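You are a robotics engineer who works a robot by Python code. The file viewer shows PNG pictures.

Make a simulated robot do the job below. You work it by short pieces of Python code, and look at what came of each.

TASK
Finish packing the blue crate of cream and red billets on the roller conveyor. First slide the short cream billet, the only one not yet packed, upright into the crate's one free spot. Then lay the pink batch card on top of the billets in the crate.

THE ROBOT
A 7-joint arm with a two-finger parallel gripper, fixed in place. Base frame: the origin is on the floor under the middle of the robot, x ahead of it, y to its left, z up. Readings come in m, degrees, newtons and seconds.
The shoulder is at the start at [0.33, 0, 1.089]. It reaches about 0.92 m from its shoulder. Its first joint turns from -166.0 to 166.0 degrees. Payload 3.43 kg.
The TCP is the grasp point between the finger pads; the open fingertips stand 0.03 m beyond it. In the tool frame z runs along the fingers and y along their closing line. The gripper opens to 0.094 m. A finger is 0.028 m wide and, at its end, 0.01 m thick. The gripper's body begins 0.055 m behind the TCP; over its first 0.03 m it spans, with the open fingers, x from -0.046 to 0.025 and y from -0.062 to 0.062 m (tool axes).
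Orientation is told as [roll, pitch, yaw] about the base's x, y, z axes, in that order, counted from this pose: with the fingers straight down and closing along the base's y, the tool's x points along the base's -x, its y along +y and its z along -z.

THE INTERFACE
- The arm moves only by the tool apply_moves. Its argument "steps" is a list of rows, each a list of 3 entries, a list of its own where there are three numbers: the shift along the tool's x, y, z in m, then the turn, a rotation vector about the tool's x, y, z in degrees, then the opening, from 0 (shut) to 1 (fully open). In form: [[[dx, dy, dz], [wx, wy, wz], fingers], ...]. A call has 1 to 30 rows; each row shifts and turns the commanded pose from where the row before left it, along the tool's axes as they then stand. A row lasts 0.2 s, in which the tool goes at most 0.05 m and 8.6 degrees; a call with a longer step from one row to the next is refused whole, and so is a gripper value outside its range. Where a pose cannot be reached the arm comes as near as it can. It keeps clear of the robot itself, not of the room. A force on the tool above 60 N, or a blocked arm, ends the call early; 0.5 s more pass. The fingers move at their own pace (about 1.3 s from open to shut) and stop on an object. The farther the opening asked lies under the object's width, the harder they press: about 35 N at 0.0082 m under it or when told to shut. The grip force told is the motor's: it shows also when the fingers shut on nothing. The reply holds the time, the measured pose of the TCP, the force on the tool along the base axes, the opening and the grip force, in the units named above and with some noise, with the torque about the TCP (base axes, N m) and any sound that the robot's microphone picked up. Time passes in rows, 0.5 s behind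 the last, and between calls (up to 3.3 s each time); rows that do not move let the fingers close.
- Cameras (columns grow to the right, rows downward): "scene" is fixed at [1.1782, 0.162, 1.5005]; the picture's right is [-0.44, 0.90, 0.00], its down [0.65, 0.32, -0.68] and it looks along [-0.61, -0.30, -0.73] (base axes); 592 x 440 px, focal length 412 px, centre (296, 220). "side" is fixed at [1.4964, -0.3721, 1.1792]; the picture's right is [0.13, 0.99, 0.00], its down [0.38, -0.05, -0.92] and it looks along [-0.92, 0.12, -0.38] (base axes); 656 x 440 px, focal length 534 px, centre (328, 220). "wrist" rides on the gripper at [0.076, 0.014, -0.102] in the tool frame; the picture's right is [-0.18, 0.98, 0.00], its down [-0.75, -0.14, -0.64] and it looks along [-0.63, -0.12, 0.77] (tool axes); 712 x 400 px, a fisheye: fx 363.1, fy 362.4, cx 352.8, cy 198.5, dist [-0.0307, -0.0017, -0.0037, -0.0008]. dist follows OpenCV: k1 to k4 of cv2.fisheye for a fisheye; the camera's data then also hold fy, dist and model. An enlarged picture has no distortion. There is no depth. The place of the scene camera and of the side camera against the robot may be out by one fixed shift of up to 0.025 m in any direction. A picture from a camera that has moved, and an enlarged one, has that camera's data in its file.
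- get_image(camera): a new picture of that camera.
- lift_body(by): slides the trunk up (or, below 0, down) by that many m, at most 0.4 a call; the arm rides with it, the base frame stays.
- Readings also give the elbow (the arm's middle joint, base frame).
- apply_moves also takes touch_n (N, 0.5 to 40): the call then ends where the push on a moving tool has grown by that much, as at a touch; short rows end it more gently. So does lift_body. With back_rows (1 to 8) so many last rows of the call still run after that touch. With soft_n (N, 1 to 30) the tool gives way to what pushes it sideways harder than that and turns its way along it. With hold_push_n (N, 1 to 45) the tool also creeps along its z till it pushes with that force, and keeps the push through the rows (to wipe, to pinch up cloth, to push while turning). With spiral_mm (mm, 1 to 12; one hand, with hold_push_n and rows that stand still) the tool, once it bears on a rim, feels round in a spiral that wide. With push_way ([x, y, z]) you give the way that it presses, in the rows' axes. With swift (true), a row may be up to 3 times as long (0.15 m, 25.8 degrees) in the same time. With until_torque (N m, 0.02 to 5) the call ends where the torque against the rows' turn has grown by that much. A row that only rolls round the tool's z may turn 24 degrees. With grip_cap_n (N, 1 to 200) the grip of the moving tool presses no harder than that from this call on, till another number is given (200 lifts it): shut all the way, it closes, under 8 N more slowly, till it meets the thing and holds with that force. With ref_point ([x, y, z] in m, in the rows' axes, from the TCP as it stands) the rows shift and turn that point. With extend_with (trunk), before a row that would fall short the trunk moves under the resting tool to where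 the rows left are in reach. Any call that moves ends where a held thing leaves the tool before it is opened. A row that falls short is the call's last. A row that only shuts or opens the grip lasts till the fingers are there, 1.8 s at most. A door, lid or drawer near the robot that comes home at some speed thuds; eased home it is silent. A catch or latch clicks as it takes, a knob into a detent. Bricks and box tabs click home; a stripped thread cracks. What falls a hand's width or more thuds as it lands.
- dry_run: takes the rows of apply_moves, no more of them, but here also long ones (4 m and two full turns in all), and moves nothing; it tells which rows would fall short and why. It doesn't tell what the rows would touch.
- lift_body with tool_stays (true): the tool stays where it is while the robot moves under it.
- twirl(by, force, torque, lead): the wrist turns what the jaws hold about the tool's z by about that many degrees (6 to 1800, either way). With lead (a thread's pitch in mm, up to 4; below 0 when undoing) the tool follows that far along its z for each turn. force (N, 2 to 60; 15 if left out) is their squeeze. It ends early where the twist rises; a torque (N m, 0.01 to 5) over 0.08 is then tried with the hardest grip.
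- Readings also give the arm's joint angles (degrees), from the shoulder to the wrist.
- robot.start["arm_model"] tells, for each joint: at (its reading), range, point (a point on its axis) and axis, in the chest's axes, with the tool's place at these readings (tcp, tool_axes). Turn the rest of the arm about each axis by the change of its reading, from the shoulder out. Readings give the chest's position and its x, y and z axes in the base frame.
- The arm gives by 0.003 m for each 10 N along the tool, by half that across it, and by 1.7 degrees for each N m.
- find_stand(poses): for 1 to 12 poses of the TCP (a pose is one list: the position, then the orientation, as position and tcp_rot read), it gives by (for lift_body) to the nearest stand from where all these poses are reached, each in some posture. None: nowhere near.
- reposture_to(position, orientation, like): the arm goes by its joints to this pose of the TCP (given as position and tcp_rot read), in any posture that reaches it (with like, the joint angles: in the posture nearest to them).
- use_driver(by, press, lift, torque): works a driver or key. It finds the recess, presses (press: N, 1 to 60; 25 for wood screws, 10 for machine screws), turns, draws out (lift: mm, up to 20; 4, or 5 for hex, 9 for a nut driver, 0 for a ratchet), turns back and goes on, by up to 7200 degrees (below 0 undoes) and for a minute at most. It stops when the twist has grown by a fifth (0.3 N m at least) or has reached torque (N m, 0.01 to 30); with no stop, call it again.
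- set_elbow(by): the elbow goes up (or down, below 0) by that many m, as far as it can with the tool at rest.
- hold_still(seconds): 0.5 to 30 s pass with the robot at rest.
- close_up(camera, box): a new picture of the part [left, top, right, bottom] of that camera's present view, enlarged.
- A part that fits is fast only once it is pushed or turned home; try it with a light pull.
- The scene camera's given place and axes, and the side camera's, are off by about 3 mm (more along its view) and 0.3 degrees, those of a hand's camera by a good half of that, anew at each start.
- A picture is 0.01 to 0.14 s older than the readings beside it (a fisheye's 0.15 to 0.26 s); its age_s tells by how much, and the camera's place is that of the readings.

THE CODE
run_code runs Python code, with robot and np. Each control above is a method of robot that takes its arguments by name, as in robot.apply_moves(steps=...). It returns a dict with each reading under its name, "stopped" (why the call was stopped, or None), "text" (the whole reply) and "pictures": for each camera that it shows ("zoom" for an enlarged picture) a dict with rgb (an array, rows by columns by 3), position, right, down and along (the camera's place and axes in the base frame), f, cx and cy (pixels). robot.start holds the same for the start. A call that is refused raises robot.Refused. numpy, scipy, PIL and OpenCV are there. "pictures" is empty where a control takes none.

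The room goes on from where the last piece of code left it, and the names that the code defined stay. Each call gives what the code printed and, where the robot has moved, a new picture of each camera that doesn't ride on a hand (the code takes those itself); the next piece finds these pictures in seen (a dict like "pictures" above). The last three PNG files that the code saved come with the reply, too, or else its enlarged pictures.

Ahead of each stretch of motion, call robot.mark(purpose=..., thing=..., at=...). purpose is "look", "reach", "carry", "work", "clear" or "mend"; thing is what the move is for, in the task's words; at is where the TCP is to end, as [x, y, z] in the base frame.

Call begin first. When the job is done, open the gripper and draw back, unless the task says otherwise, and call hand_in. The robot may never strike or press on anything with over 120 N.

Request:
begin()

```text
The code runs in /workdir/runs/start0.
time: 0.0
position: [0.5636, -0.3326, 1.0854]
tcp_rot: [-0.1, 0.0, -0.1]
contact_force: [0.0, -0.4, 0.1]
ft_torque: [0.0, -0.01, 0.0]
finger_gap: 0.094
gripper_force: 0.1
joint angles: [5.1, 95.8, 62.9, 101.1, -101.9, -115.2, -110.3]
elbow: [0.6962, -0.0648, 1.1412]
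trunk travel left (down, up): [-0.284, 0.326]
chest position: [0.3299, 0.0002, 1.0889]
chest axes: [[1.0, -0.0004, -0.0002], [0.0004, 1.0, 0.0], [0.0002, 0.0, 1.0]]
at 0 s; pictures: scene, side
```

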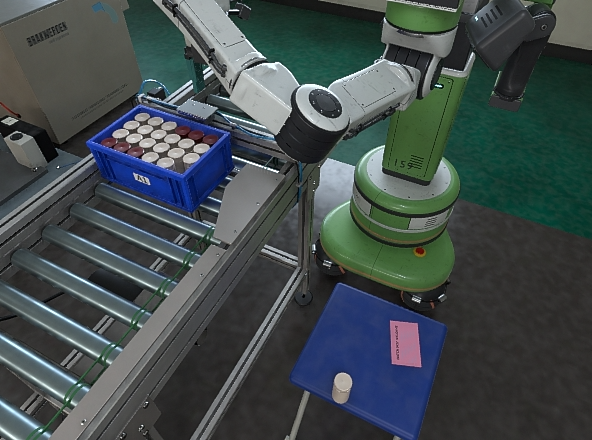

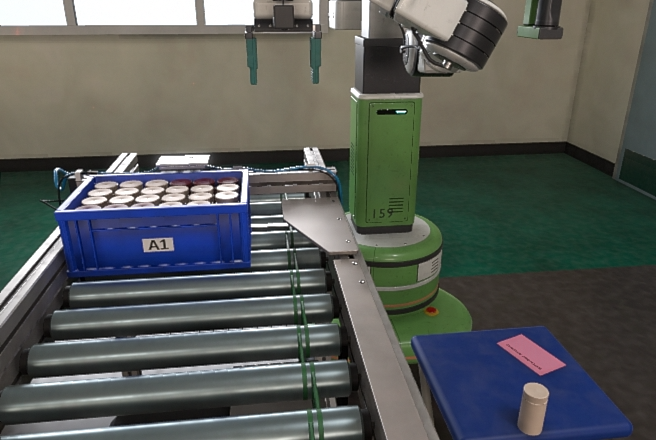

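```python
from PIL import Image
import cv2
print(robot.start.keys())
print(robot.start['arm_model'])
for k,v in robot.start['pictures'].items():
    print(k,{a:b for a,b in v.items() if a!='rgb'})
def save(p,name):
    Image.fromarray(np.asarray(p['rgb']).astype(np.uint8)).save(name)
z1=robot.close_up(camera='scene',box=[80,95,240,215])['pictures']['zoom']; save(z1,'z1.png')
z2=robot.close_up(camera='side',box=[45,150,265,290])['pictures']['zoom']; save(z2,'z2.png')
w=robot.get_image(camera='wrist')['pictures']['wrist']; save(w,'w.png')
print({a:b for a,b in z1.items() if a!='rgb'},z1['rgb'].shape)
print({a:b for a,b in w.items() if a!='rgb'})
```

```text
dict_keys(['stopped', 'text', 'time', 'position', 'tcp_rot', 'contact_force', 'ft_torque', 'finger_gap', 'gripper_force', 'joint angles', 'elbow', 'trunk travel left (down, up)', 'chest position', 'chest axes', 'pictures', 'arm_model'])
{'at': [5.15, 95.78, 62.91, 101.13, -101.87, -115.16, -110.31], 'range': [[-164.0, 164.0], [-66.0, 124.0], [-147.0, 147.0], [2.0, 147.0], [-164.0, 164.0], [-115.0, 115.0], [-172.0, 172.0]], 'point': [[-0.0002, 0.0, 0.1003], [-0.0002, 0.0, 0.0003], [0.1101, -0.0099, 0.0115], [0.3627, -0.0662, 0.0547], [0.3652, -0.1652, 0.1064], [0.2342, -0.3326, 0.2016], [0.2342, -0.3327, 0.1316]], 'axis': [[0.0002, 0.0, -1.0], [-0.0897, -0.996, 0.0], [0.9909, -0.0893, 0.1008], [0.0485, -0.4617, -0.8857], [-0.3145, -0.8487, 0.4252], [-0.9377, 0.3474, -0.0002], [0.0002, 0.0, -1.0]], 'slides': [False, False, False, False, False, False, False], 'tcp': [0.2342, -0.3327, -0.0034], 'tool_axes': [[-1.0, 0.0003, -0.0002], [0.0003, 1.0, 0.0], [0.0002, 0.0, -1.0]]}
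scene {'position': array([1.1782, 0.162 , 1.5005]), 'right': array([-0.4436,  0.8962,  0.    ]), 'down': array([ 0.6545,  0.3239, -0.6832]), 'along': array([-0.6123, -0.3031, -0.7302]), 'f': 412.5, 'cx': 296.0, 'cy': 220.0, 'age_s': 0.039}
wrist {'position': array([ 0.4884, -0.3173,  1.1874]), 'right': array([1.859e-01, 9.826e-01, 2.000e-04]), 'down': array([ 0.7533, -0.1426,  0.642 ]), 'along': array([ 0.6308, -0.1191, -0.7667]), 'f': 363.1, 'cx': 352.8, 'cy': 198.5, 'fy': 362.4, 'dist': array([-0.0307, -0.0017, -0.0037, -0.0008]), 'model': 'fisheye', 'age_s': 0.244}
side {'position': array([ 1.4964, -0.3721,  1.1792]), 'right': array([0.1278, 0.9918, 0.    ]), 'down': array([ 0.3773, -0.0486, -0.9248]), 'along': array([-0.9172,  0.1182, -0.3804]), 'f': 534.0, 'cx': 328.0, 'cy': 220.0, 'age_s': 0.039}
{'position': array([1.1782, 0.162 , 1.5005]), 'right': array([-0.4436,  0.8962,  0.    ]), 'down': array([ 0.6545,  0.3239, -0.6832]), 'along': array([-0.6123, -0.3031, -0.7302]), 'f': 1512.4, 'cx': 794.7, 'cy': 458.3, 'age_s': 0.039} (440, 592, 3)
{'position': array([ 0.4884, -0.3173,  1.1874]), 'right': array([1.859e-01, 9.826e-01, 2.000e-04]), 'down': array([ 0.7533, -0.1426,  0.642 ]), 'along': array([ 0.6308, -0.1191, -0.7667]), 'f': 363.1, 'cx': 352.8, 'cy': 198.5, 'fy': 362.4, 'dist': array([-0.0307, -0.0017, -0.0037, -0.0008]), 'model': 'fisheye', 'age_s': 0.244}
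at 0 s; pictures: z1.png, z2.png, w.png
```

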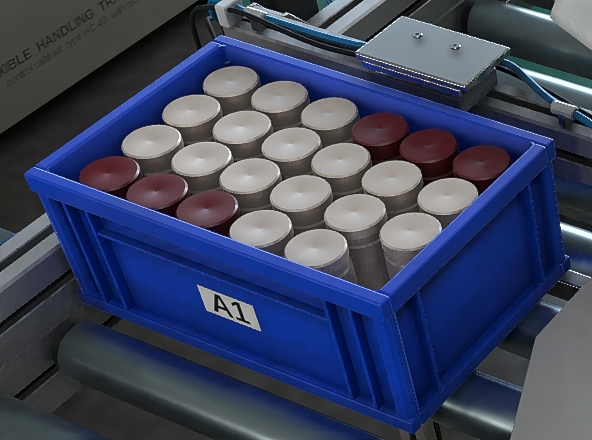

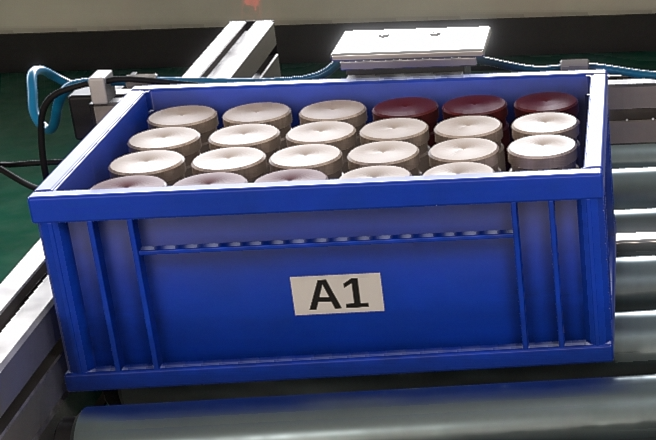

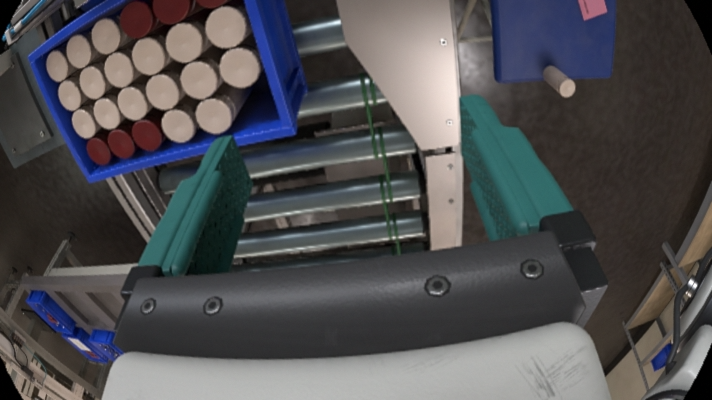

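```python
P={}
def zoom(cam,box,name):
    p=robot.close_up(camera=cam,box=box)['pictures']['zoom']; save(p,name+'.png'); P[name]=p; print(name,p['rgb'].shape,{a:b for a,b in p.items() if a!='rgb'}); return p
P['z1']=z1;P['z2']=z2;P['w']=w
zoom('scene',[300,300,460,420],'z3')
zoom('side',[440,315,620,440],'z4')
zoom('wrist',[130,0,330,170],'z5')
```

```text
z3 (440, 592, 3) {'position': array([1.1782, 0.162 , 1.5005]), 'right': array([-0.4436,  0.8962,  0.    ]), 'down': array([ 0.6545,  0.3239, -0.6832]), 'along': array([-0.6123, -0.3031, -0.7302]), 'f': 1512.4, 'cx': -12.0, 'cy': -293.3, 'age_s': 0.039}
z4 (440, 656, 3) {'position': array([ 1.4964, -0.3721,  1.1792]), 'right': array([0.1278, 0.9918, 0.    ]), 'down': array([ 0.3773, -0.0486, -0.9248]), 'along': array([-0.9172,  0.1182, -0.3804]), 'f': 1879.6, 'cx': -383.0, 'cy': -334.4, 'age_s': 0.039}
z5 (712, 712, 3) {'position': array([ 0.4884, -0.3173,  1.1874]), 'right': array([1.859e-01, 9.826e-01, 2.000e-04]), 'down': array([ 0.7533, -0.1426,  0.642 ]), 'along': array([ 0.6308, -0.1191, -0.7667]), 'f': 919.6, 'cx': 769.8, 'cy': 735.7, 'age_s': 0.244}
at 0 s; pictures: z3.png, z4.png, z5.png
```

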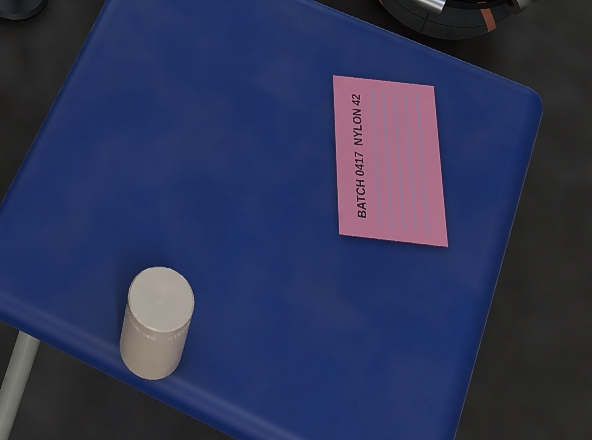

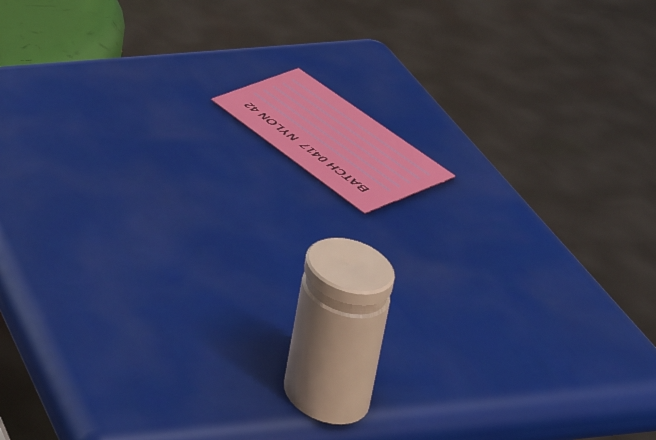

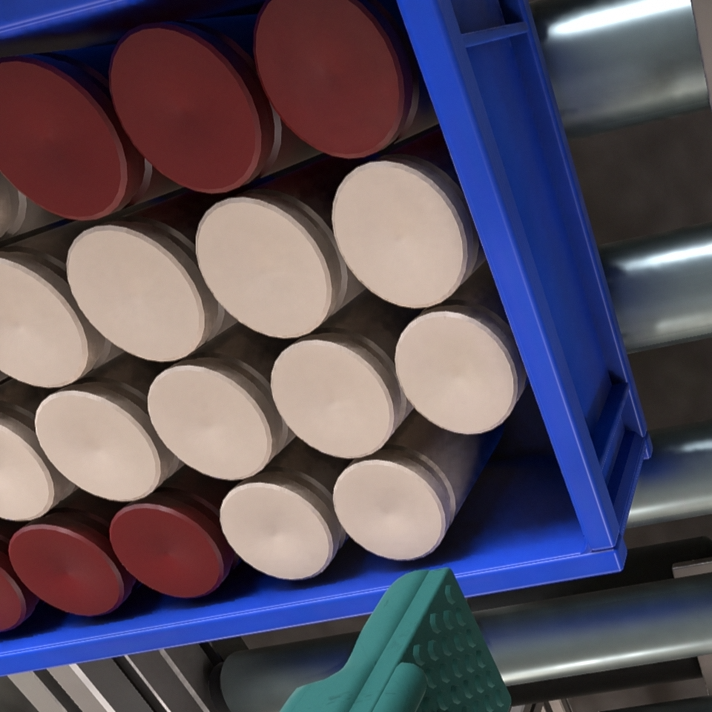

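```python
def ray(p,u,v):
    if p.get('model')=='fisheye':
        K=np.array([[p['f'],0,p['cx']],[0,p['fy'],p['cy']],[0,0,1]])
        x,y=cv2.fisheye.undistortPoints(np.array([[[u,v]]],float),K,np.array(p['dist'],float).reshape(4,1))[0,0]
    else:
        x=(u-p['cx'])/p['f']; y=(v-p['cy'])/p['f']
    d=np.array(p['along'])+x*np.array(p['right'])+y*np.array(p['down'])
    return np.array(p['position'],float), d/np.linalg.norm(d)
def tri(*obs):
    A=np.zeros((3,3));b=np.zeros(3);R=[]
    for p,u,v in obs:
        o,d=ray(P[p] if isinstance(p,str) else p,u,v);M=np.eye(3)-np.outer(d,d);A+=M;b+=M@o;R.append((o,M))
    X=np.linalg.solve(A,b)
    return X.round(4),[round(float(np.linalg.norm(M@(X-o))),4) for o,M in R]
def onz(p,u,v,z):
    o,d=ray(P[p] if isinstance(p,str) else p,u,v); return o+d*(z-o[2])/d[2]
def proj(p,X):
    p=P[p] if isinstance(p,str) else p
    d=np.atleast_2d(X)-np.array(p['position'])
    c=np.stack([d@np.array(p['right']),d@np.array(p['down']),d@np.array(p['along'])],1)
    if p.get('model')=='fisheye':
        r=np.hypot(c[:,0],c[:,1]);th=np.arctan2(r,c[:,2]);k=p['dist']
        td=th*(1+k[0]*th**2+k[1]*th**4+k[2]*th**6+k[3]*th**8)
        return np.stack([p['cx']+p['f']*td*c[:,0]/r,p['cy']+p['fy']*td*c[:,1]/r],1)
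    return np.stack([p['cx']+p['f']*c[:,0]/c[:,2],p['cy']+p['f']*c[:,1]/c[:,2]],1)
print('billet top',tri(('z3',161,298),('z4',350,265)))
for a,b in [((333,75),(211,99)),((434,86),(299,68)),((448,247),(455,177)),((339,235),(366,212))]:
    print('card',tri(('z3',*a),('z4',*b)))
print('crate corners')
print(tri(('z1',388,298),('z2',602,170)), tri(('z1',388,298),('z5',622,548)))
print(tri(('z1',24,172),('z2',29,195)))
print(tri(('z1',553,141),('z2',607,71)))
print('billets')
print(tri(('z1',411,231),('z2',542,146)),tri(('z1',411,231),('z5',456,370)),tri(('z2',542,146),('z5',456,370)))
print(tri(('z1',448,196),('z2',545,123)),tri(('z1',448,196),('z5',399,233)),tri(('z2',545,123),('z5',399,233)))
print(tri(('z1',355,213),('z2',464,149)),tri(('z1',355,213),('z5',333,398)),tri(('z2',464,149),('z5',333,398)))
zoom('scene',[315,360,375,410],'z6')
zoom('side',[490,375,580,440],'z7')
zoom('wrist',[490,0,630,110],'z8')
```

```text
billet top (array([0.7867, 0.0915, 0.5389]), [0.0013, 0.0013])
card (array([0.5337, 0.1395, 0.4564]), [0.0009, 0.0009])
card (array([0.5088, 0.2116, 0.457 ]), [0.0008, 0.0008])
card (array([0.6285, 0.2538, 0.4559]), [0.0008, 0.0008])
card (array([0.6555, 0.1819, 0.4584]), [0.0008, 0.0008])
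crate corners
(array([ 0.6307, -0.4009,  0.8592]), [0.0008, 0.0008]) (array([ 0.6414, -0.398 ,  0.8725]), [0.0066, 0.0066])
(array([ 0.6358, -0.7107,  0.8612]), [0.0006, 0.0006])
(array([ 0.437 , -0.3994,  0.8591]), [0.0005, 0.0005])
billets
(array([ 0.5579, -0.4385,  0.8493]), [0.0004, 0.0004]) (array([ 0.5699, -0.4361,  0.8626]), [0.0077, 0.0077]) (array([ 0.5749, -0.4412,  0.8566]), [0.0045, 0.0045])
(array([ 0.5143, -0.4386,  0.8494]), [0.0004, 0.0004]) (array([ 0.5269, -0.4368,  0.8621]), [0.0079, 0.0079]) (array([ 0.5311, -0.4416,  0.8566]), [0.0048, 0.0048])
(array([ 0.559 , -0.4852,  0.8497]), [0.0002, 0.0002]) (array([ 0.5709, -0.4813,  0.8638]), [0.0076, 0.0076]) (array([ 0.5755, -0.4873,  0.8577]), [0.0048, 0.0048])
z6 (440, 592, 3) {'position': array([1.1782, 0.162 , 1.5005]), 'right': array([-0.4436,  0.8962,  0.    ]), 'down': array([ 0.6545,  0.3239, -0.6832]), 'along': array([-0.6123, -0.3031, -0.7302]), 'f': 3629.6, 'cx': -135.2, 'cy': -1232.0, 'age_s': 0.039}
z7 (440, 656, 3) {'position': array([ 1.4964, -0.3721,  1.1792]), 'right': array([0.1278, 0.9918, 0.    ]), 'down': array([ 0.3773, -0.0486, -0.9248]), 'along': array([-0.9172,  0.1182, -0.3804]), 'f': 3614.5, 'cx': -1073.2, 'cy': -1049.2, 'age_s': 0.039}
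z8 (712, 712, 3) {'position': array([ 0.4884, -0.3173,  1.1874]), 'right': array([1.859e-01, 9.826e-01, 2.000e-04]), 'down': array([ 0.7533, -0.1426,  0.642 ]), 'along': array([ 0.6308, -0.1191, -0.7667]), 'f': 907.1, 'cx': -370.5, 'cy': 863.8, 'age_s': 0.244}
at 0 s; pictures: z6.png, z7.png, z8.png
```

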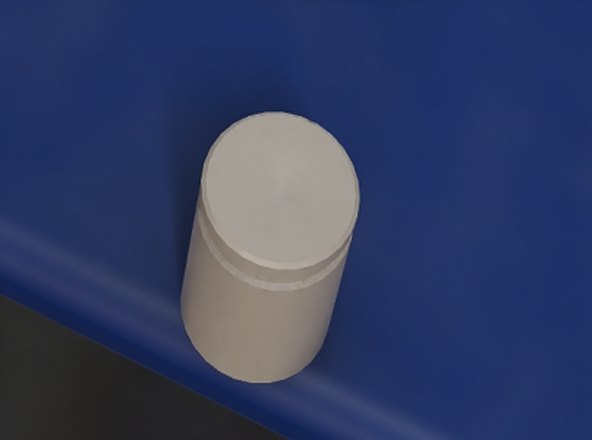

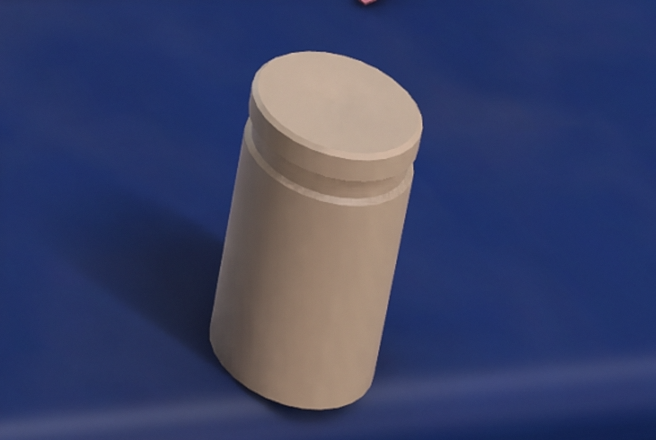

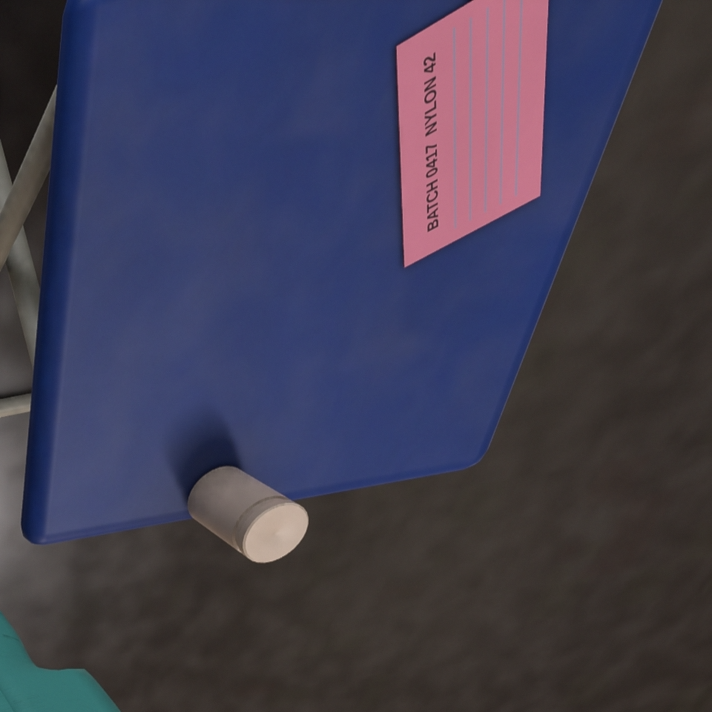

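```python
zoom('side',[220,0,360,94],'z9')
zoom('side',[485,325,580,385],'z10')
zoom('scene',[370,310,450,375],'z11')
tcp=np.array(robot.start['position'])
for s in (-1,1):
    print(proj('z9',tcp+np.array([0,s*0.052,-0.03])))
```

```text
z9 (440, 656, 3) {'position': array([ 1.4964, -0.3721,  1.1792]), 'right': array([0.1278, 0.9918, 0.    ]), 'down': array([ 0.3773, -0.0486, -0.9248]), 'along': array([-0.9172,  0.1182, -0.3804]), 'f': 2499.4, 'cx': 505.9, 'cy': 1029.8, 'age_s': 0.039}
z10 (440, 656, 3) {'position': array([ 1.4964, -0.3721,  1.1792]), 'right': array([0.1278, 0.9918, 0.    ]), 'down': array([ 0.3773, -0.0486, -0.9248]), 'along': array([-0.9172,  0.1182, -0.3804]), 'f': 3687.2, 'cx': -1084.1, 'cy': -712.2, 'age_s': 0.039}
z11 (440, 592, 3) {'position': array([1.1782, 0.162 , 1.5005]), 'right': array([-0.4436,  0.8962,  0.    ]), 'down': array([ 0.6545,  0.3239, -0.6832]), 'along': array([-0.6123, -0.3031, -0.7302]), 'f': 2792.0, 'cx': -475.7, 'cy': -609.2, 'age_s': 0.039}
[[140.88488793 372.90900914]]
[[428.02328742 367.91932922]]
at 0 s; pictures: z9.png, z10.png, z11.png
```

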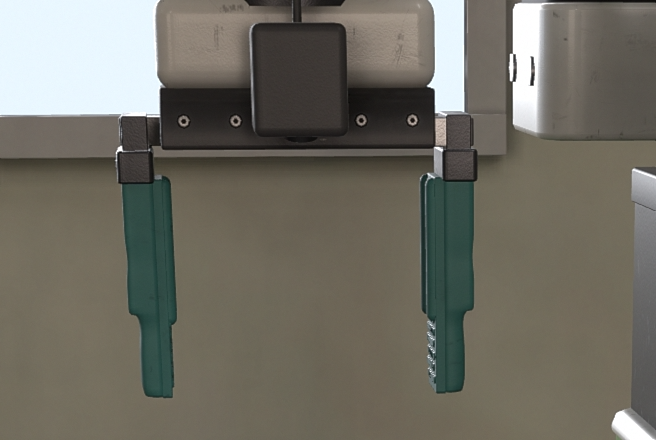

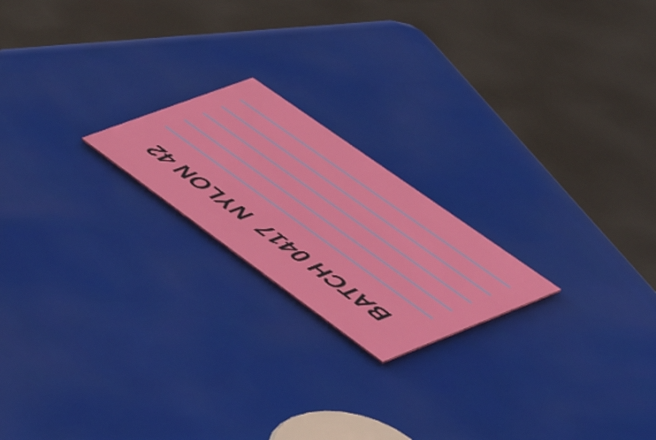

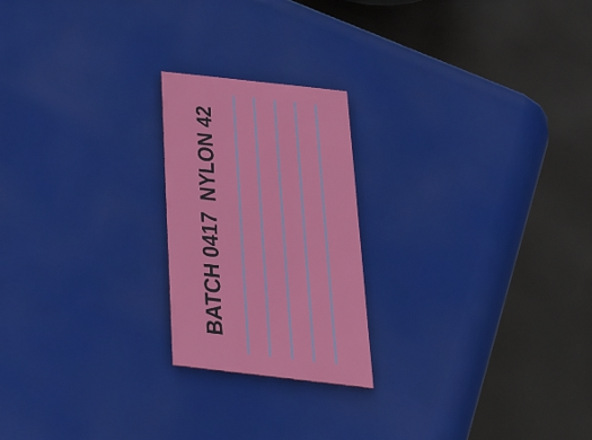

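```python
from scipy.optimize import least_squares
from scipy.spatial.transform import Rotation as Rot
camof={'z1':'scene','z3':'scene','z6':'scene','z11':'scene','z2':'side','z4':'side','z7':'side','z9':'side','z10':'side','z5':'wrist','z8':'wrist','w':'wrist'}
obs={'btop':[('z6',280,187),('z7',337,103),('z8',277,532)],
'c1':[('z11',161.5,71),('z10',82,138),('z8',397,46)],
'c2':[('z11',347,91),('z10',253,78)],
'c3':[('z11',373.5,388),('z10',561,290),('z8',540,196)],
'c4':[('z11',173,365),('z10',385,361),('z8',405,267)],
'b36':[('z1',411,231),('z2',542,146),('z5',456,370)],
'b26':[('z1',448,196),('z2',545,123),('z5',399,235)],
'b35':[('z1',355,213),('z2',464,149),('z5',334,399)],
'b45':[('z1',316,247),('z5',390,511)],
'b44':[('z1',261,229),('z5',277,531)],
'b25':[('z1',392,177),('z2',468,126),('z5',265,269)],
'b16':[('z1',481,162),('z2',545,101),('z5',330,72)],
}
known={'fl':(tcp+np.array([0.006,-0.052,-0.03]),[('z9',158,397)]),'fr':(tcp+np.array([0.006,0.052,-0.03]),[('z9',449,392)])}
def adj(p,dp,dr):
    q=dict(p);R=Rot.from_rotvec(dr).as_matrix()
    q['position']=np.array(p['position'])+dp
    for k in('right','down','along'): q[k]=R@np.array(p[k])
    return q
def camadj(name,x):
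    c=camof[name];p=P[name]
    if c=='scene': return adj(p,x[0:3]+x[3:6],x[6:9])
    if c=='side': return adj(p,x[0:3]+x[9:12],x[12:15])
    B=np.stack([p['right'],p['down'],p['along']],1)
    return adj(p,B@x[15:18],B@x[18:21])
def bundle(verbose=True):
    names=list(obs)
    x0=np.concatenate([np.zeros(21)]+[tri(*obs[n])[0] for n in names])
    def res(x):
        r=[]
        C={n:camadj(n,x) for n in camof}
        for i,n in enumerate(names):
            X=x[21+3*i:24+3*i]
            for pn,u,v in obs[n]: r+=list((proj(C[pn],X)[0]-[u,v])/1.5)
        for n,(X,o) in known.items():
            for pn,u,v in o: r+=list((proj(C[pn],X)[0]-[u,v])/3)
        r+=list(x[0:3]/0.015)+list(x[3:6]/0.003)+list(x[6:9]/np.radians(.25))+list(x[9:12]/0.003)+list(x[12:15]/np.radians(.25))+list(x[15:18]/0.0015)+list(x[18:21]/np.radians(.15))
        return np.array(r)
    s=least_squares(res,x0)
    cov=np.linalg.inv(s.jac.T@s.jac);sd=np.sqrt(np.diag(cov))
    pts={n:s.x[21+3*i:24+3*i] for i,n in enumerate(names)}
    if verbose:
        print('cost',s.cost,'shift',s.x[:3].round(4),'wrist',s.x[15:18].round(4),np.degrees(s.x[18:21]).round(2))
        for i,n in enumerate(names): print(n,pts[n].round(4),sd[21+3*i:24+3*i].round(4))
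    return s.x[:21],pts
xc,pts=bundle()
C={n:camadj(n,xc) for n in camof}
zt=pts['btop'][2]
# billet diameter
print('dia',np.linalg.norm(onz(C['z6'],201,190,zt)-onz(C['z6'],359,190,zt)))
print('crate corners')
print(tri((C['z1'],388,298),(C['z2'],602,170)))
print(tri((C['z1'],24,172),(C['z2'],29,195)))
print(tri((C['z1'],553,141),(C['z2'],607,71)))
print('bottom',tri((C['z1'],412,434),(C['z2'],613,361)),tri((C['z1'],80,302),(C['z2'],66,390)))
```

```text
cost 3.560021200039599 shift [ 0.0059 -0.006   0.0084] wrist [ 0.0001 -0.0006  0.0004] [ 0.03 -0.07  0.04]
btop [0.7971 0.0831 0.5524] [0.0029 0.0028 0.0036]
c1 [0.5464 0.1299 0.4709] [0.0025 0.0031 0.0045]
c2 [0.5212 0.2011 0.471 ] [0.0029 0.0036 0.0049]
c3 [0.6401 0.2437 0.4708] [0.0026 0.0038 0.0046]
c4 [0.6656 0.1728 0.4712] [0.0026 0.0033 0.0045]
b36 [ 0.5732 -0.444   0.8612] [0.0018 0.0013 0.0017]
b26 [ 0.5303 -0.4445  0.8616] [0.0017 0.0013 0.0017]
b35 [ 0.5745 -0.4902  0.8616] [0.0018 0.0014 0.0017]
b45 [ 0.6175 -0.4892  0.863 ] [0.0019 0.0016 0.0021]
b44 [ 0.6176 -0.5367  0.8617] [0.0019 0.0019 0.0021]
b25 [ 0.5313 -0.4915  0.8621] [0.0018 0.0014 0.0017]
b16 [ 0.4874 -0.4456  0.8621] [0.0017 0.0013 0.0018]
dia 0.04169820433976098
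crate corners
(array([ 0.6451, -0.4066,  0.871 ]), [0.0004, 0.0004])
(array([ 0.6531, -0.7123,  0.874 ]), [0.0005, 0.0005])
(array([ 0.4532, -0.4055,  0.871 ]), [0.0002, 0.0002])
bottom (array([ 0.6552, -0.4067,  0.7548]), [0.0005, 0.0005]) (array([ 0.6549, -0.7133,  0.7559]), [0.0001, 0.0001])
at 0 s; pictures: none, as the robot has not moved
```

```python
zoom('wrist',[180,35,310,150],'z12')
zoom('scene',[145,135,225,195],'z13')
zoom('side',[170,165,265,229],'z14')
camof.update(z12='wrist',z13='scene',z14='side')
```

```text
z12 (712, 712, 3) {'position': array([ 0.4884, -0.3173,  1.1874]), 'right': array([1.859e-01, 9.826e-01, 2.000e-04]), 'down': array([ 0.7533, -0.1426,  0.642 ]), 'along': array([ 0.6308, -0.1191, -0.7667]), 'f': 1582.6, 'cx': 900.6, 'cy': 890.0, 'age_s': 0.244}
z13 (440, 592, 3) {'position': array([1.1782, 0.162 , 1.5005]), 'right': array([-0.4436,  0.8962,  0.    ]), 'down': array([ 0.6545,  0.3239, -0.6832]), 'along': array([-0.6123, -0.3031, -0.7302]), 'f': 3024.7, 'cx': 1110.0, 'cy': 623.3, 'age_s': 0.039}
z14 (440, 656, 3) {'position': array([ 1.4964, -0.3721,  1.1792]), 'right': array([0.1278, 0.9918, 0.    ]), 'down': array([ 0.3773, -0.0486, -0.9248]), 'along': array([-0.9172,  0.1182, -0.3804]), 'f': 3671.0, 'cx': 1087.7, 'cy': 378.1, 'age_s': 0.039}
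at 0 s; pictures: z12.png, z13.png, z14.png
```

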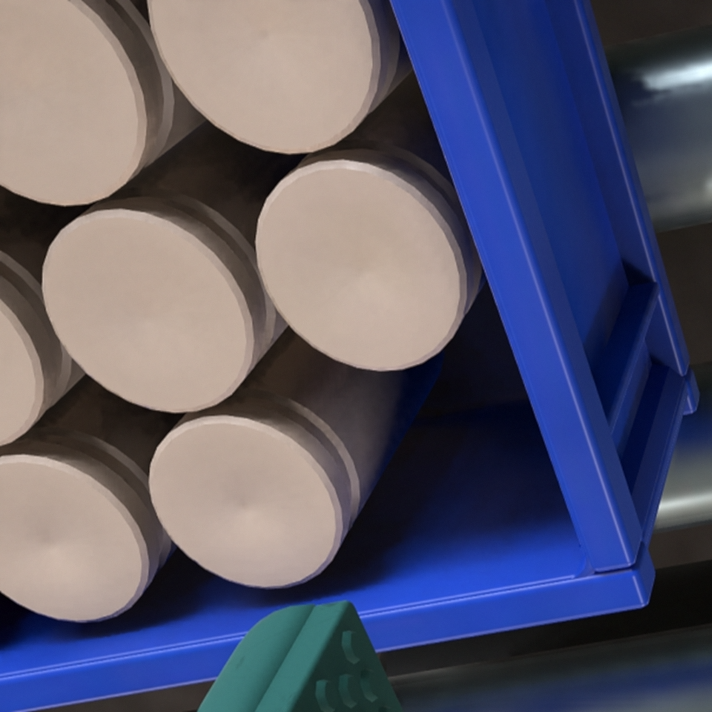

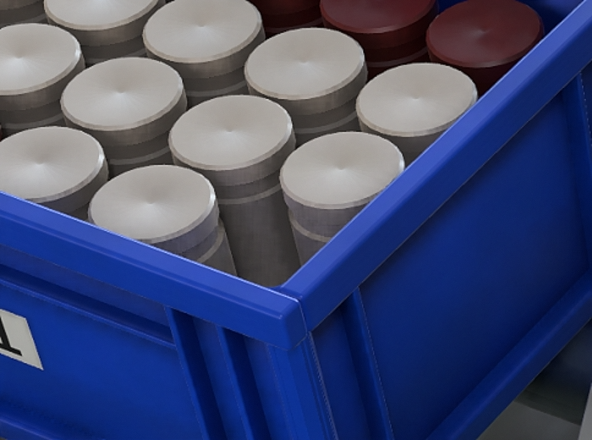

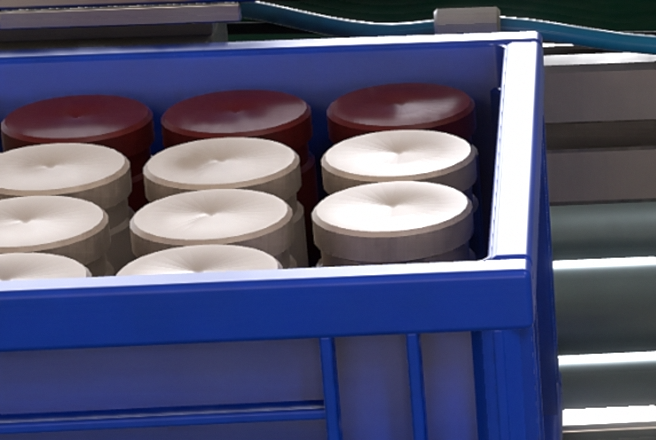

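```python
obs['b36']=[('z13',341,167),('z14',393,206),('z12',366,268)]
obs['b35']=[('z13',231,131),('z14',211,214),('z12',150,315)]
obs['b45']=[('z13',152,202),('z12',247,504)]
obs['b44']=[('z13',40,163),('z12',51,540)]
obs['b26']=[('z13',416,96),('z14',399,153),('z12',266,36)]
obs['b25']=[('z13',304,60),('z14',221,161),('z5',267,271)]
obs['cin']=[('z13',279,288),('z14',486,260),('z12',587,569)]
xc,pts=bundle()
C={n:camadj(n,xc) for n in camof}
def rect(p,z,x0,x1,y0,y1,s=0.0002,grid=0.01):
    xs=np.arange(x0,x1,s);ys=np.arange(y0,y1,s)
    X,Y=np.meshgrid(xs,ys,indexing='ij')
    uv=proj(p,np.stack([X.ravel(),Y.ravel(),np.full(X.size,z)],1)).reshape(*X.shape,2).astype(np.float32)
    im=cv2.remap(np.ascontiguousarray(p['rgb']).astype(np.uint8),uv[...,0],uv[...,1],cv2.INTER_LINEAR)
    if grid:
        o=im.copy()
        for x in np.arange(np.ceil(x0/grid)*grid,x1,grid):
            r=int(round((x-x0)/s));cv2.line(o,(0,r),(im.shape[1],r),(255,255,0),1)
        for y in np.arange(np.ceil(y0/grid)*grid,y1,grid):
            c=int(round((y-y0)/s));cv2.line(o,(c,0),(c,im.shape[0]),(255,255,0),1)
        im=cv2.addWeighted(im,.75,o,.25,0)
        for x in np.arange(np.ceil(x0/grid)*grid,x1,grid):
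            cv2.putText(im,'%.2f'%x,(0,int(round((x-x0)/s))),0,.35,(255,255,0),1)
        for y in np.arange(np.ceil(y0/grid)*grid,y1,grid):
            cv2.putText(im,'%.2f'%y,(int(round((y-y0)/s)),10),0,.35,(255,255,0),1)
    return im
zb=pts['b36'][2];zr=pts['cin'][2]
a=rect(C['z12'],zb,0.54,0.67,-0.52,-0.39);b=rect(C['z12'],zr,0.54,0.67,-0.52,-0.39)
Image.fromarray(np.hstack([a,b])).save('r.png')

R0=np.diag([-1.,1,-1])
def Rof(rpy): return Rot.from_euler('xyz',rpy,degrees=True).as_matrix()@R0
print(robot.find_stand(poses=[[0.797,0.083,0.57,0,0,0],[0.617,-0.443,0.90,0,0,0],[0.617,-0.443,1.0,0,0,0],[0.593,0.187,0.50,0,0,20],[0.552,-0.56,0.89,0,0,0]])['text'])
```

```text
cost 9.126097149198594 shift [ 0.0076 -0.0072  0.0094] wrist [ 0.0002 -0.0006  0.0003] [ 0.03 -0.09 -0.  ]
btop [0.7977 0.0835 0.5508] [0.0028 0.0027 0.0034]
c1 [0.5462 0.1308 0.4687] [0.0025 0.003  0.0043]
c2 [0.5208 0.2023 0.4687] [0.0028 0.0035 0.0046]
c3 [0.6401 0.2449 0.4685] [0.0026 0.0036 0.0043]
c4 [0.6657 0.1737 0.469 ] [0.0026 0.0032 0.0042]
b36 [ 0.5747 -0.4438  0.8618] [0.0017 0.0011 0.0015]
b26 [ 0.5315 -0.4445  0.8622] [0.0017 0.0011 0.0015]
b35 [ 0.5752 -0.4908  0.8618] [0.0018 0.0013 0.0015]
b45 [ 0.6183 -0.4903  0.8615] [0.0018 0.0014 0.0016]
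b44 [ 0.6184 -0.5381  0.861 ] [0.0019 0.0016 0.0017]
b25 [ 0.5321 -0.4919  0.862 ] [0.0017 0.0013 0.0015]
b16 [ 0.4874 -0.4461  0.8614] [0.0017 0.0012 0.0017]
cin [ 0.643  -0.4175  0.8708] [0.0019 0.001  0.0014]
by: 0.0
at 0 s; pictures: scene, side, r.png
```

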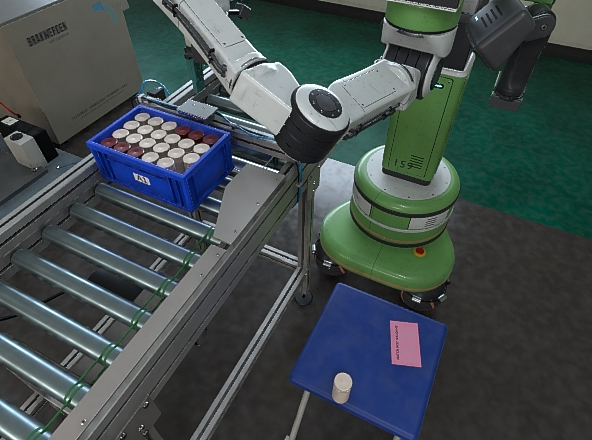

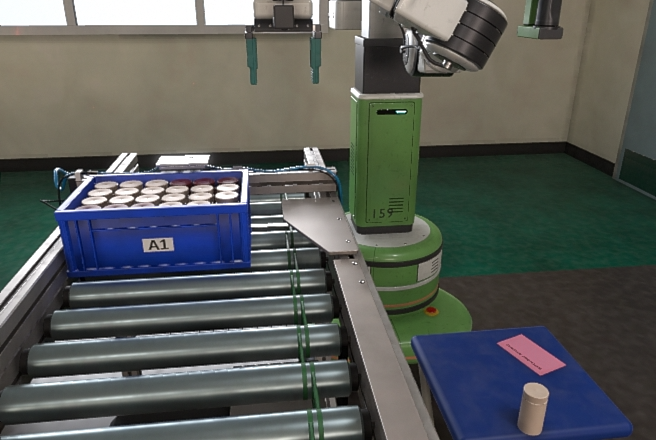

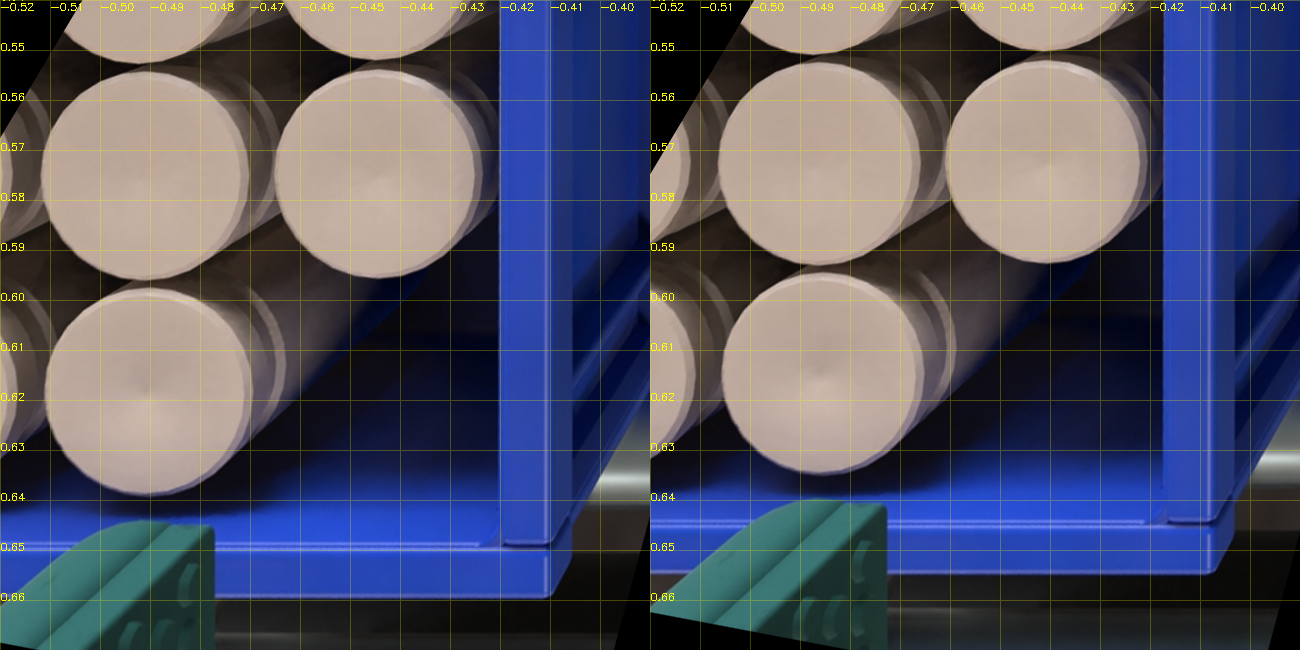

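```python
P['scene0']=robot.start['pictures']['scene'];P['side0']=robot.start['pictures']['side'];camof.update(scene0='scene',side0='side')
C={n:camadj(n,xc) for n in camof}
print('plate screws',tri((C['w'],450,122),(C['side0'],348,241)),tri((C['w'],443,42),(C['side0'],336,217)))
print('edge',onz(C['w'],461,150,0.8),onz(C['side0'],430,435,0.8))
state=robot.start
def cur():
    return np.array(state['position'],float),Rof(state['tcp_rot'])
def bez(ctrl,n=400):
    ctrl=np.array(ctrl,float);t=np.linspace(0,1,n)[:,None,None];c=np.repeat(ctrl[None],n,0)
    while c.shape[1]>1: c=c[:,:-1]*(1-t)+c[:,1:]*t
    return c[:,0]
def profile(n,nin,nout):
    v=np.ones(n)
    for i in range(n):
        if nin: v[i]=min(v[i],(i+0.7)/(nin+0.7))
        if nout: v[i]=min(v[i],(n-1-i+0.5)/(nout+0.5))
    return np.cumsum(v)/v.sum()
def plan(curve,Ra,Rb,ga,gb,vmax=0.047,nin=2,nout=3,rot_end=1.0,g_end=1.0):
    s=np.concatenate([[0],np.cumsum(np.linalg.norm(np.diff(curve,axis=0),axis=1))]);L=s[-1]
    rv=Rot.from_matrix(Ra.T@Rb).as_rotvec()
    for n in range(1,200):
        f=profile(n,nin,nout);df=np.diff(np.concatenate([[0],f]))
        if df.max()*L<=vmax and np.degrees(np.linalg.norm(rv))*df.max()/rot_end<=8: break
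    out=[]
    for t in f:
        p=np.array([np.interp(t*L,s,curve[:,k]) for k in range(3)])
        out.append((p,Ra@Rot.from_rotvec(rv*min(1,t/rot_end)).as_matrix(),ga+(gb-ga)*min(1,t/g_end)))
    return out
def rows(poses,p=None,R=None):
    if p is None: p,R=cur()
    out=[]
    for q,S,g in poses:
        out.append([[float(a) for a in R.T@(q-p)],[float(a) for a in np.degrees(Rot.from_matrix(R.T@S).as_rotvec())],float(g)]);p,R=q,S
    return out
def go(st,**k):
    global state
    state=robot.apply_moves(steps=st,**k);print(state['text']);return state
p,R=cur()
pre=np.array([0.7975,0.0835,0.63])
cv=bez([p,[0.70,-0.06,1.05],[0.7975,0.0835,0.90],pre])
ps=plan(cv,R,Rof([0,0,0]),1,0.75)
for q in ps: print(q[0].round(3))
st=rows(ps);print(len(st))
print(robot.dry_run(steps=st+[[[0,0,0.06],[0,0,0],0.75]])['text'])
```

```text
plate screws (array([ 0.6993, -0.2412,  0.815 ]), [0.0001, 0.0001]) (array([ 0.5986, -0.2451,  0.8186]), [0.0023, 0.0023])
edge [ 0.75138659 -0.22492201  0.8       ] [ 1.12068504 -0.23004974  0.8       ]
[ 0.569 -0.322  1.084]
[ 0.582 -0.297  1.08 ]
[ 0.602 -0.257  1.072]
[ 0.623 -0.218  1.061]
[ 0.643 -0.179  1.048]
[ 0.663 -0.142  1.032]
[ 0.683 -0.106  1.013]
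[ 0.703 -0.072  0.99 ]
[ 0.721 -0.04   0.964]
[ 0.738 -0.011  0.933]
[0.754 0.014 0.899]
[0.767 0.036 0.861]
[0.778 0.053 0.82 ]
[0.786 0.066 0.777]
[0.792 0.076 0.733]
[0.796 0.081 0.688]
[0.797 0.083 0.656]
[0.797 0.083 0.636]
[0.798 0.084 0.63 ]
19
every row is in reach
at 0 s; pictures: scene, side
```

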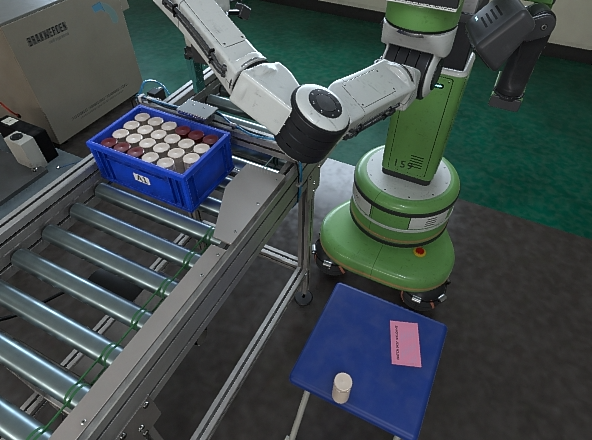

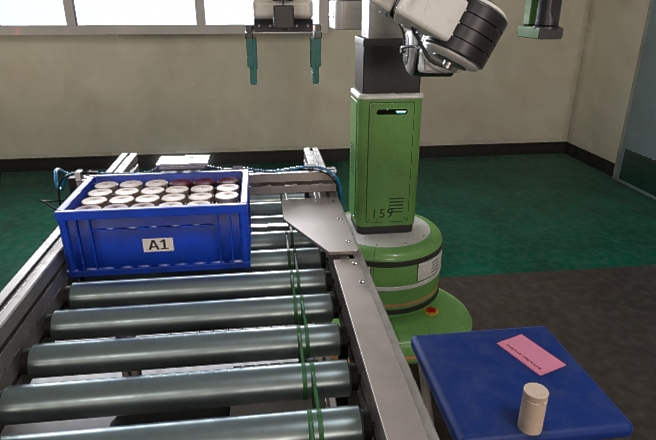

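```python
robot.mark(purpose='reach',thing='short cream billet',at=[0.7975,0.0835,0.57])
go(st)
w=robot.get_image(camera='wrist')['pictures']['wrist'];save(w,'w1.png');P['w1']=w;camof['w1']='wrist'
uv=proj(w,pts['btop'])[0];print(uv)
zoom('wrist',[int(uv[0]-75),max(0,int(uv[1]-90)),int(uv[0]+75),int(uv[1]+60)],'z15');camof['z15']='wrist'
zoom('side',[450,320,630,440],'z16');camof['z16']='side'
```

```text
time: 4.6
position: [0.7975, 0.0847, 0.631]
tcp_rot: [0.1, 0.1, 0.2]
contact_force: [-0.1, -0.5, -0.1]
ft_torque: [-0.02, -0.01, 0.01]
finger_gap: 0.0713
gripper_force: 0.1
joint angles: [-58.5, 65.4, 101.5, 82.5, -66.3, -76.6, -29.6]
elbow: [0.537, 0.2668, 0.9274]
joints allow a turn about the tool's z of: [200.0, -180.0]
trunk travel left (down, up): [-0.284, 0.326]
chest position: [0.3299, 0.0005, 1.0889]
chest axes: [[1.0, 0.0, -0.0002], [0.0, 1.0, -0.0001], [0.0002, 0.0001, 1.0]]
[349.84366746  94.43935611]
z15 (712, 712, 3) {'position': array([0.7198, 0.0987, 0.7342]), 'right': array([0.1797, 0.9837, 0.0038]), 'down': array([ 0.7542, -0.1403,  0.6415]), 'along': array([ 0.6316, -0.1125, -0.7672]), 'f': 1450.1, 'cx': 374.0, 'cy': 890.7, 'age_s': 0.229}
z16 (440, 656, 3) {'position': array([ 1.4964, -0.3721,  1.1792]), 'right': array([0.1278, 0.9918, 0.    ]), 'down': array([ 0.3773, -0.0486, -0.9248]), 'along': array([-0.9172,  0.1182, -0.3804]), 'f': 1946.0, 'cx': -444.6, 'cy': -361.8, 'age_s': 0.024}
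at 5 s; pictures: scene, side, w1.png, z15.png, z16.png
```

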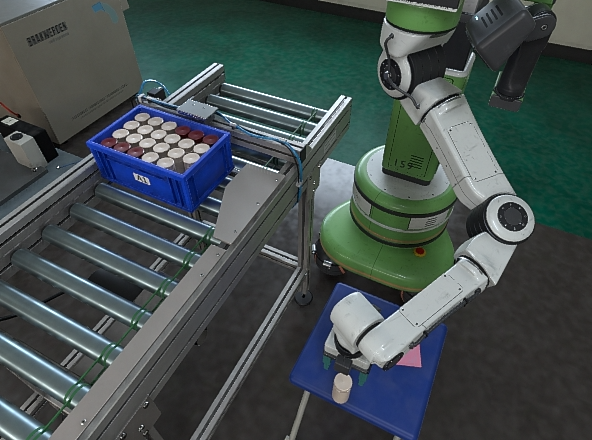

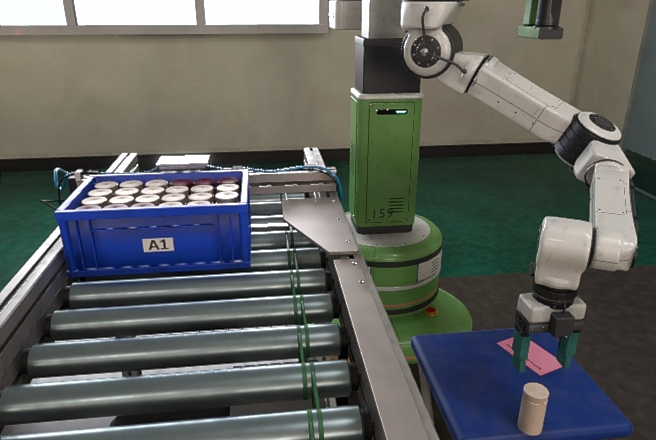

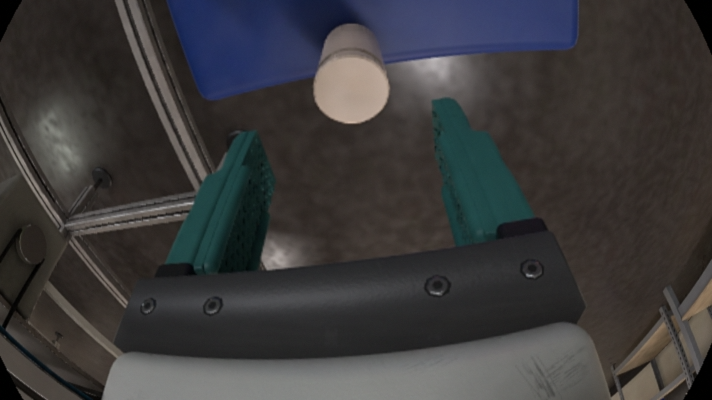

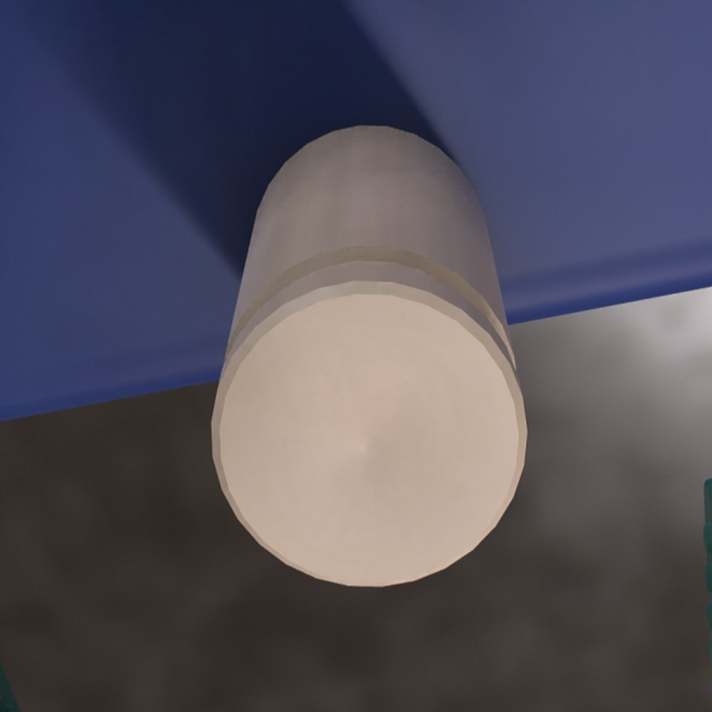

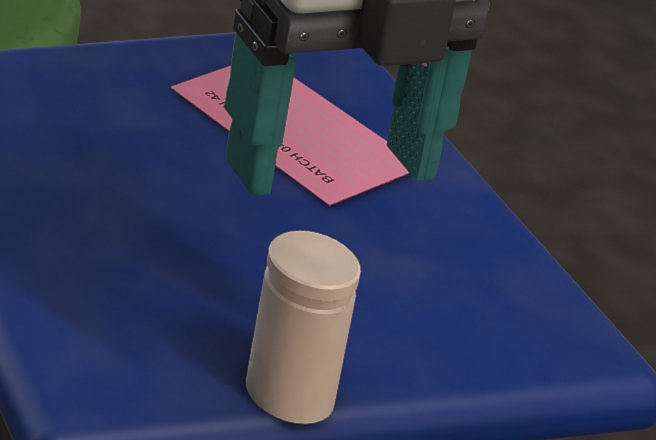

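```python
obs['btop']=[('z6',280,186),('z7',337,103),('z8',278,533),('z15',365,447)]
xc,pts=bundle()
C={n:camadj(n,xc) for n in camof}
def circfit(XY):
    XY=np.array(XY)[:,:2];A=np.c_[2*XY,np.ones(len(XY))];s=np.linalg.lstsq(A,(XY**2).sum(1),rcond=None)[0]
    return s[:2].round(4),round(2*np.sqrt(s[2]+s[0]**2+s[1]**2),4)
edge=[(211,430),(222,366),(262,315),(320,286),(385,281),(450,298),(500,345),(527,432),(519,480),(218,480)]
for z in (0.545,0.548,0.551,0.554):
    print(z,circfit([onz(C['z15'],u,v,z-0.0015) for u,v in edge]))
p,R=cur()
for s in(-1,1):
    print(proj(C['z16'],[p+np.array([dx,s*0.0357,-0.03]) for dx in(-.01,.01)]).round(), proj(C['w1'],[p+np.array([dx,s*0.0357,-0.03]) for dx in(-.01,.01)]).round())
zoom('scene',[305,335,395,405],'z17');camof['z17']='scene';C={n:camadj(n,xc) for n in camof}
for s in(-1,1):
    print(proj(C['z17'],[p+np.array([dx,s*0.0357,-0.03]) for dx in(-.01,.01)]).round())
zoom('side',[500,335,590,395],'z18');camof['z18']='side';C={n:camadj(n,xc) for n in camof}
for s in(-1,1):
    print(proj(C['z18'],[p+np.array([dx,s*0.0357,-0.03]) for dx in(-.01,.01)]).round())
```

```text
cost 11.04987561570363 shift [ 0.0068 -0.006   0.0094] wrist [ 0.0002 -0.0005  0.0003] [ 0.2  -0.07 -0.12]
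btop [0.7953 0.0842 0.5493] [0.0017 0.0009 0.002 ]
c1 [0.5434 0.1312 0.4672] [0.0018 0.0011 0.0026]
c2 [0.5178 0.2028 0.467 ] [0.0022 0.0013 0.003 ]
c3 [0.6372 0.2456 0.4667] [0.0018 0.0012 0.0028]
c4 [0.663  0.1743 0.4673] [0.0018 0.0011 0.0026]
b36 [ 0.5739 -0.4438  0.8617] [0.0017 0.001  0.0009]
b26 [ 0.5307 -0.4446  0.8621] [0.0017 0.001  0.0009]
b35 [ 0.5745 -0.4909  0.8617] [0.0017 0.0011 0.0009]
b45 [ 0.6176 -0.4903  0.8613] [0.0017 0.0011 0.0011]
b44 [ 0.6178 -0.5381  0.8609] [0.0018 0.0012 0.0011]
b25 [ 0.5314 -0.492   0.8619] [0.0017 0.0011 0.0009]
b16 [ 0.4866 -0.4464  0.8614] [0.0017 0.0011 0.0012]
cin [ 0.6421 -0.4175  0.8707] [0.0017 0.001  0.0009]
0.545 (array([0.7971, 0.0843]), np.float64(0.0429))
0.548 (array([0.7958, 0.0845]), np.float64(0.0423))
0.551 (array([0.7946, 0.0848]), np.float64(0.0416))
0.554 (array([0.7934, 0.085 ]), np.float64(0.0409))
[[253. 167.]
 [272. 194.]] [[266. 137.]
 [279. 174.]]
[[394. 155.]
 [416. 181.]] [[434. 110.]
 [437. 150.]]
z17 (440, 592, 3) {'position': array([1.1782, 0.162 , 1.5005]), 'right': array([-0.4436,  0.8962,  0.    ]), 'down': array([ 0.6545,  0.3239, -0.6832]), 'along': array([-0.6123, -0.3031, -0.7302]), 'f': 2592.6, 'cx': -43.4, 'cy': -722.9, 'age_s': 0.024}
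[[184. 171.]
 [162. 219.]]
[[369. 258.]
 [349. 309.]]
z18 (440, 656, 3) {'position': array([ 1.4964, -0.3721,  1.1792]), 'right': array([0.1278, 0.9918, 0.    ]), 'down': array([ 0.3773, -0.0486, -0.9248]), 'along': array([-0.9172,  0.1182, -0.3804]), 'f': 3892.0, 'cx': -1253.7, 'cy': -836.9, 'age_s': 0.024}
[[142. 220.]
 [180. 274.]]
[[423. 196.]
 [467. 249.]]
at 5 s; pictures: z17.png, z18.png
```

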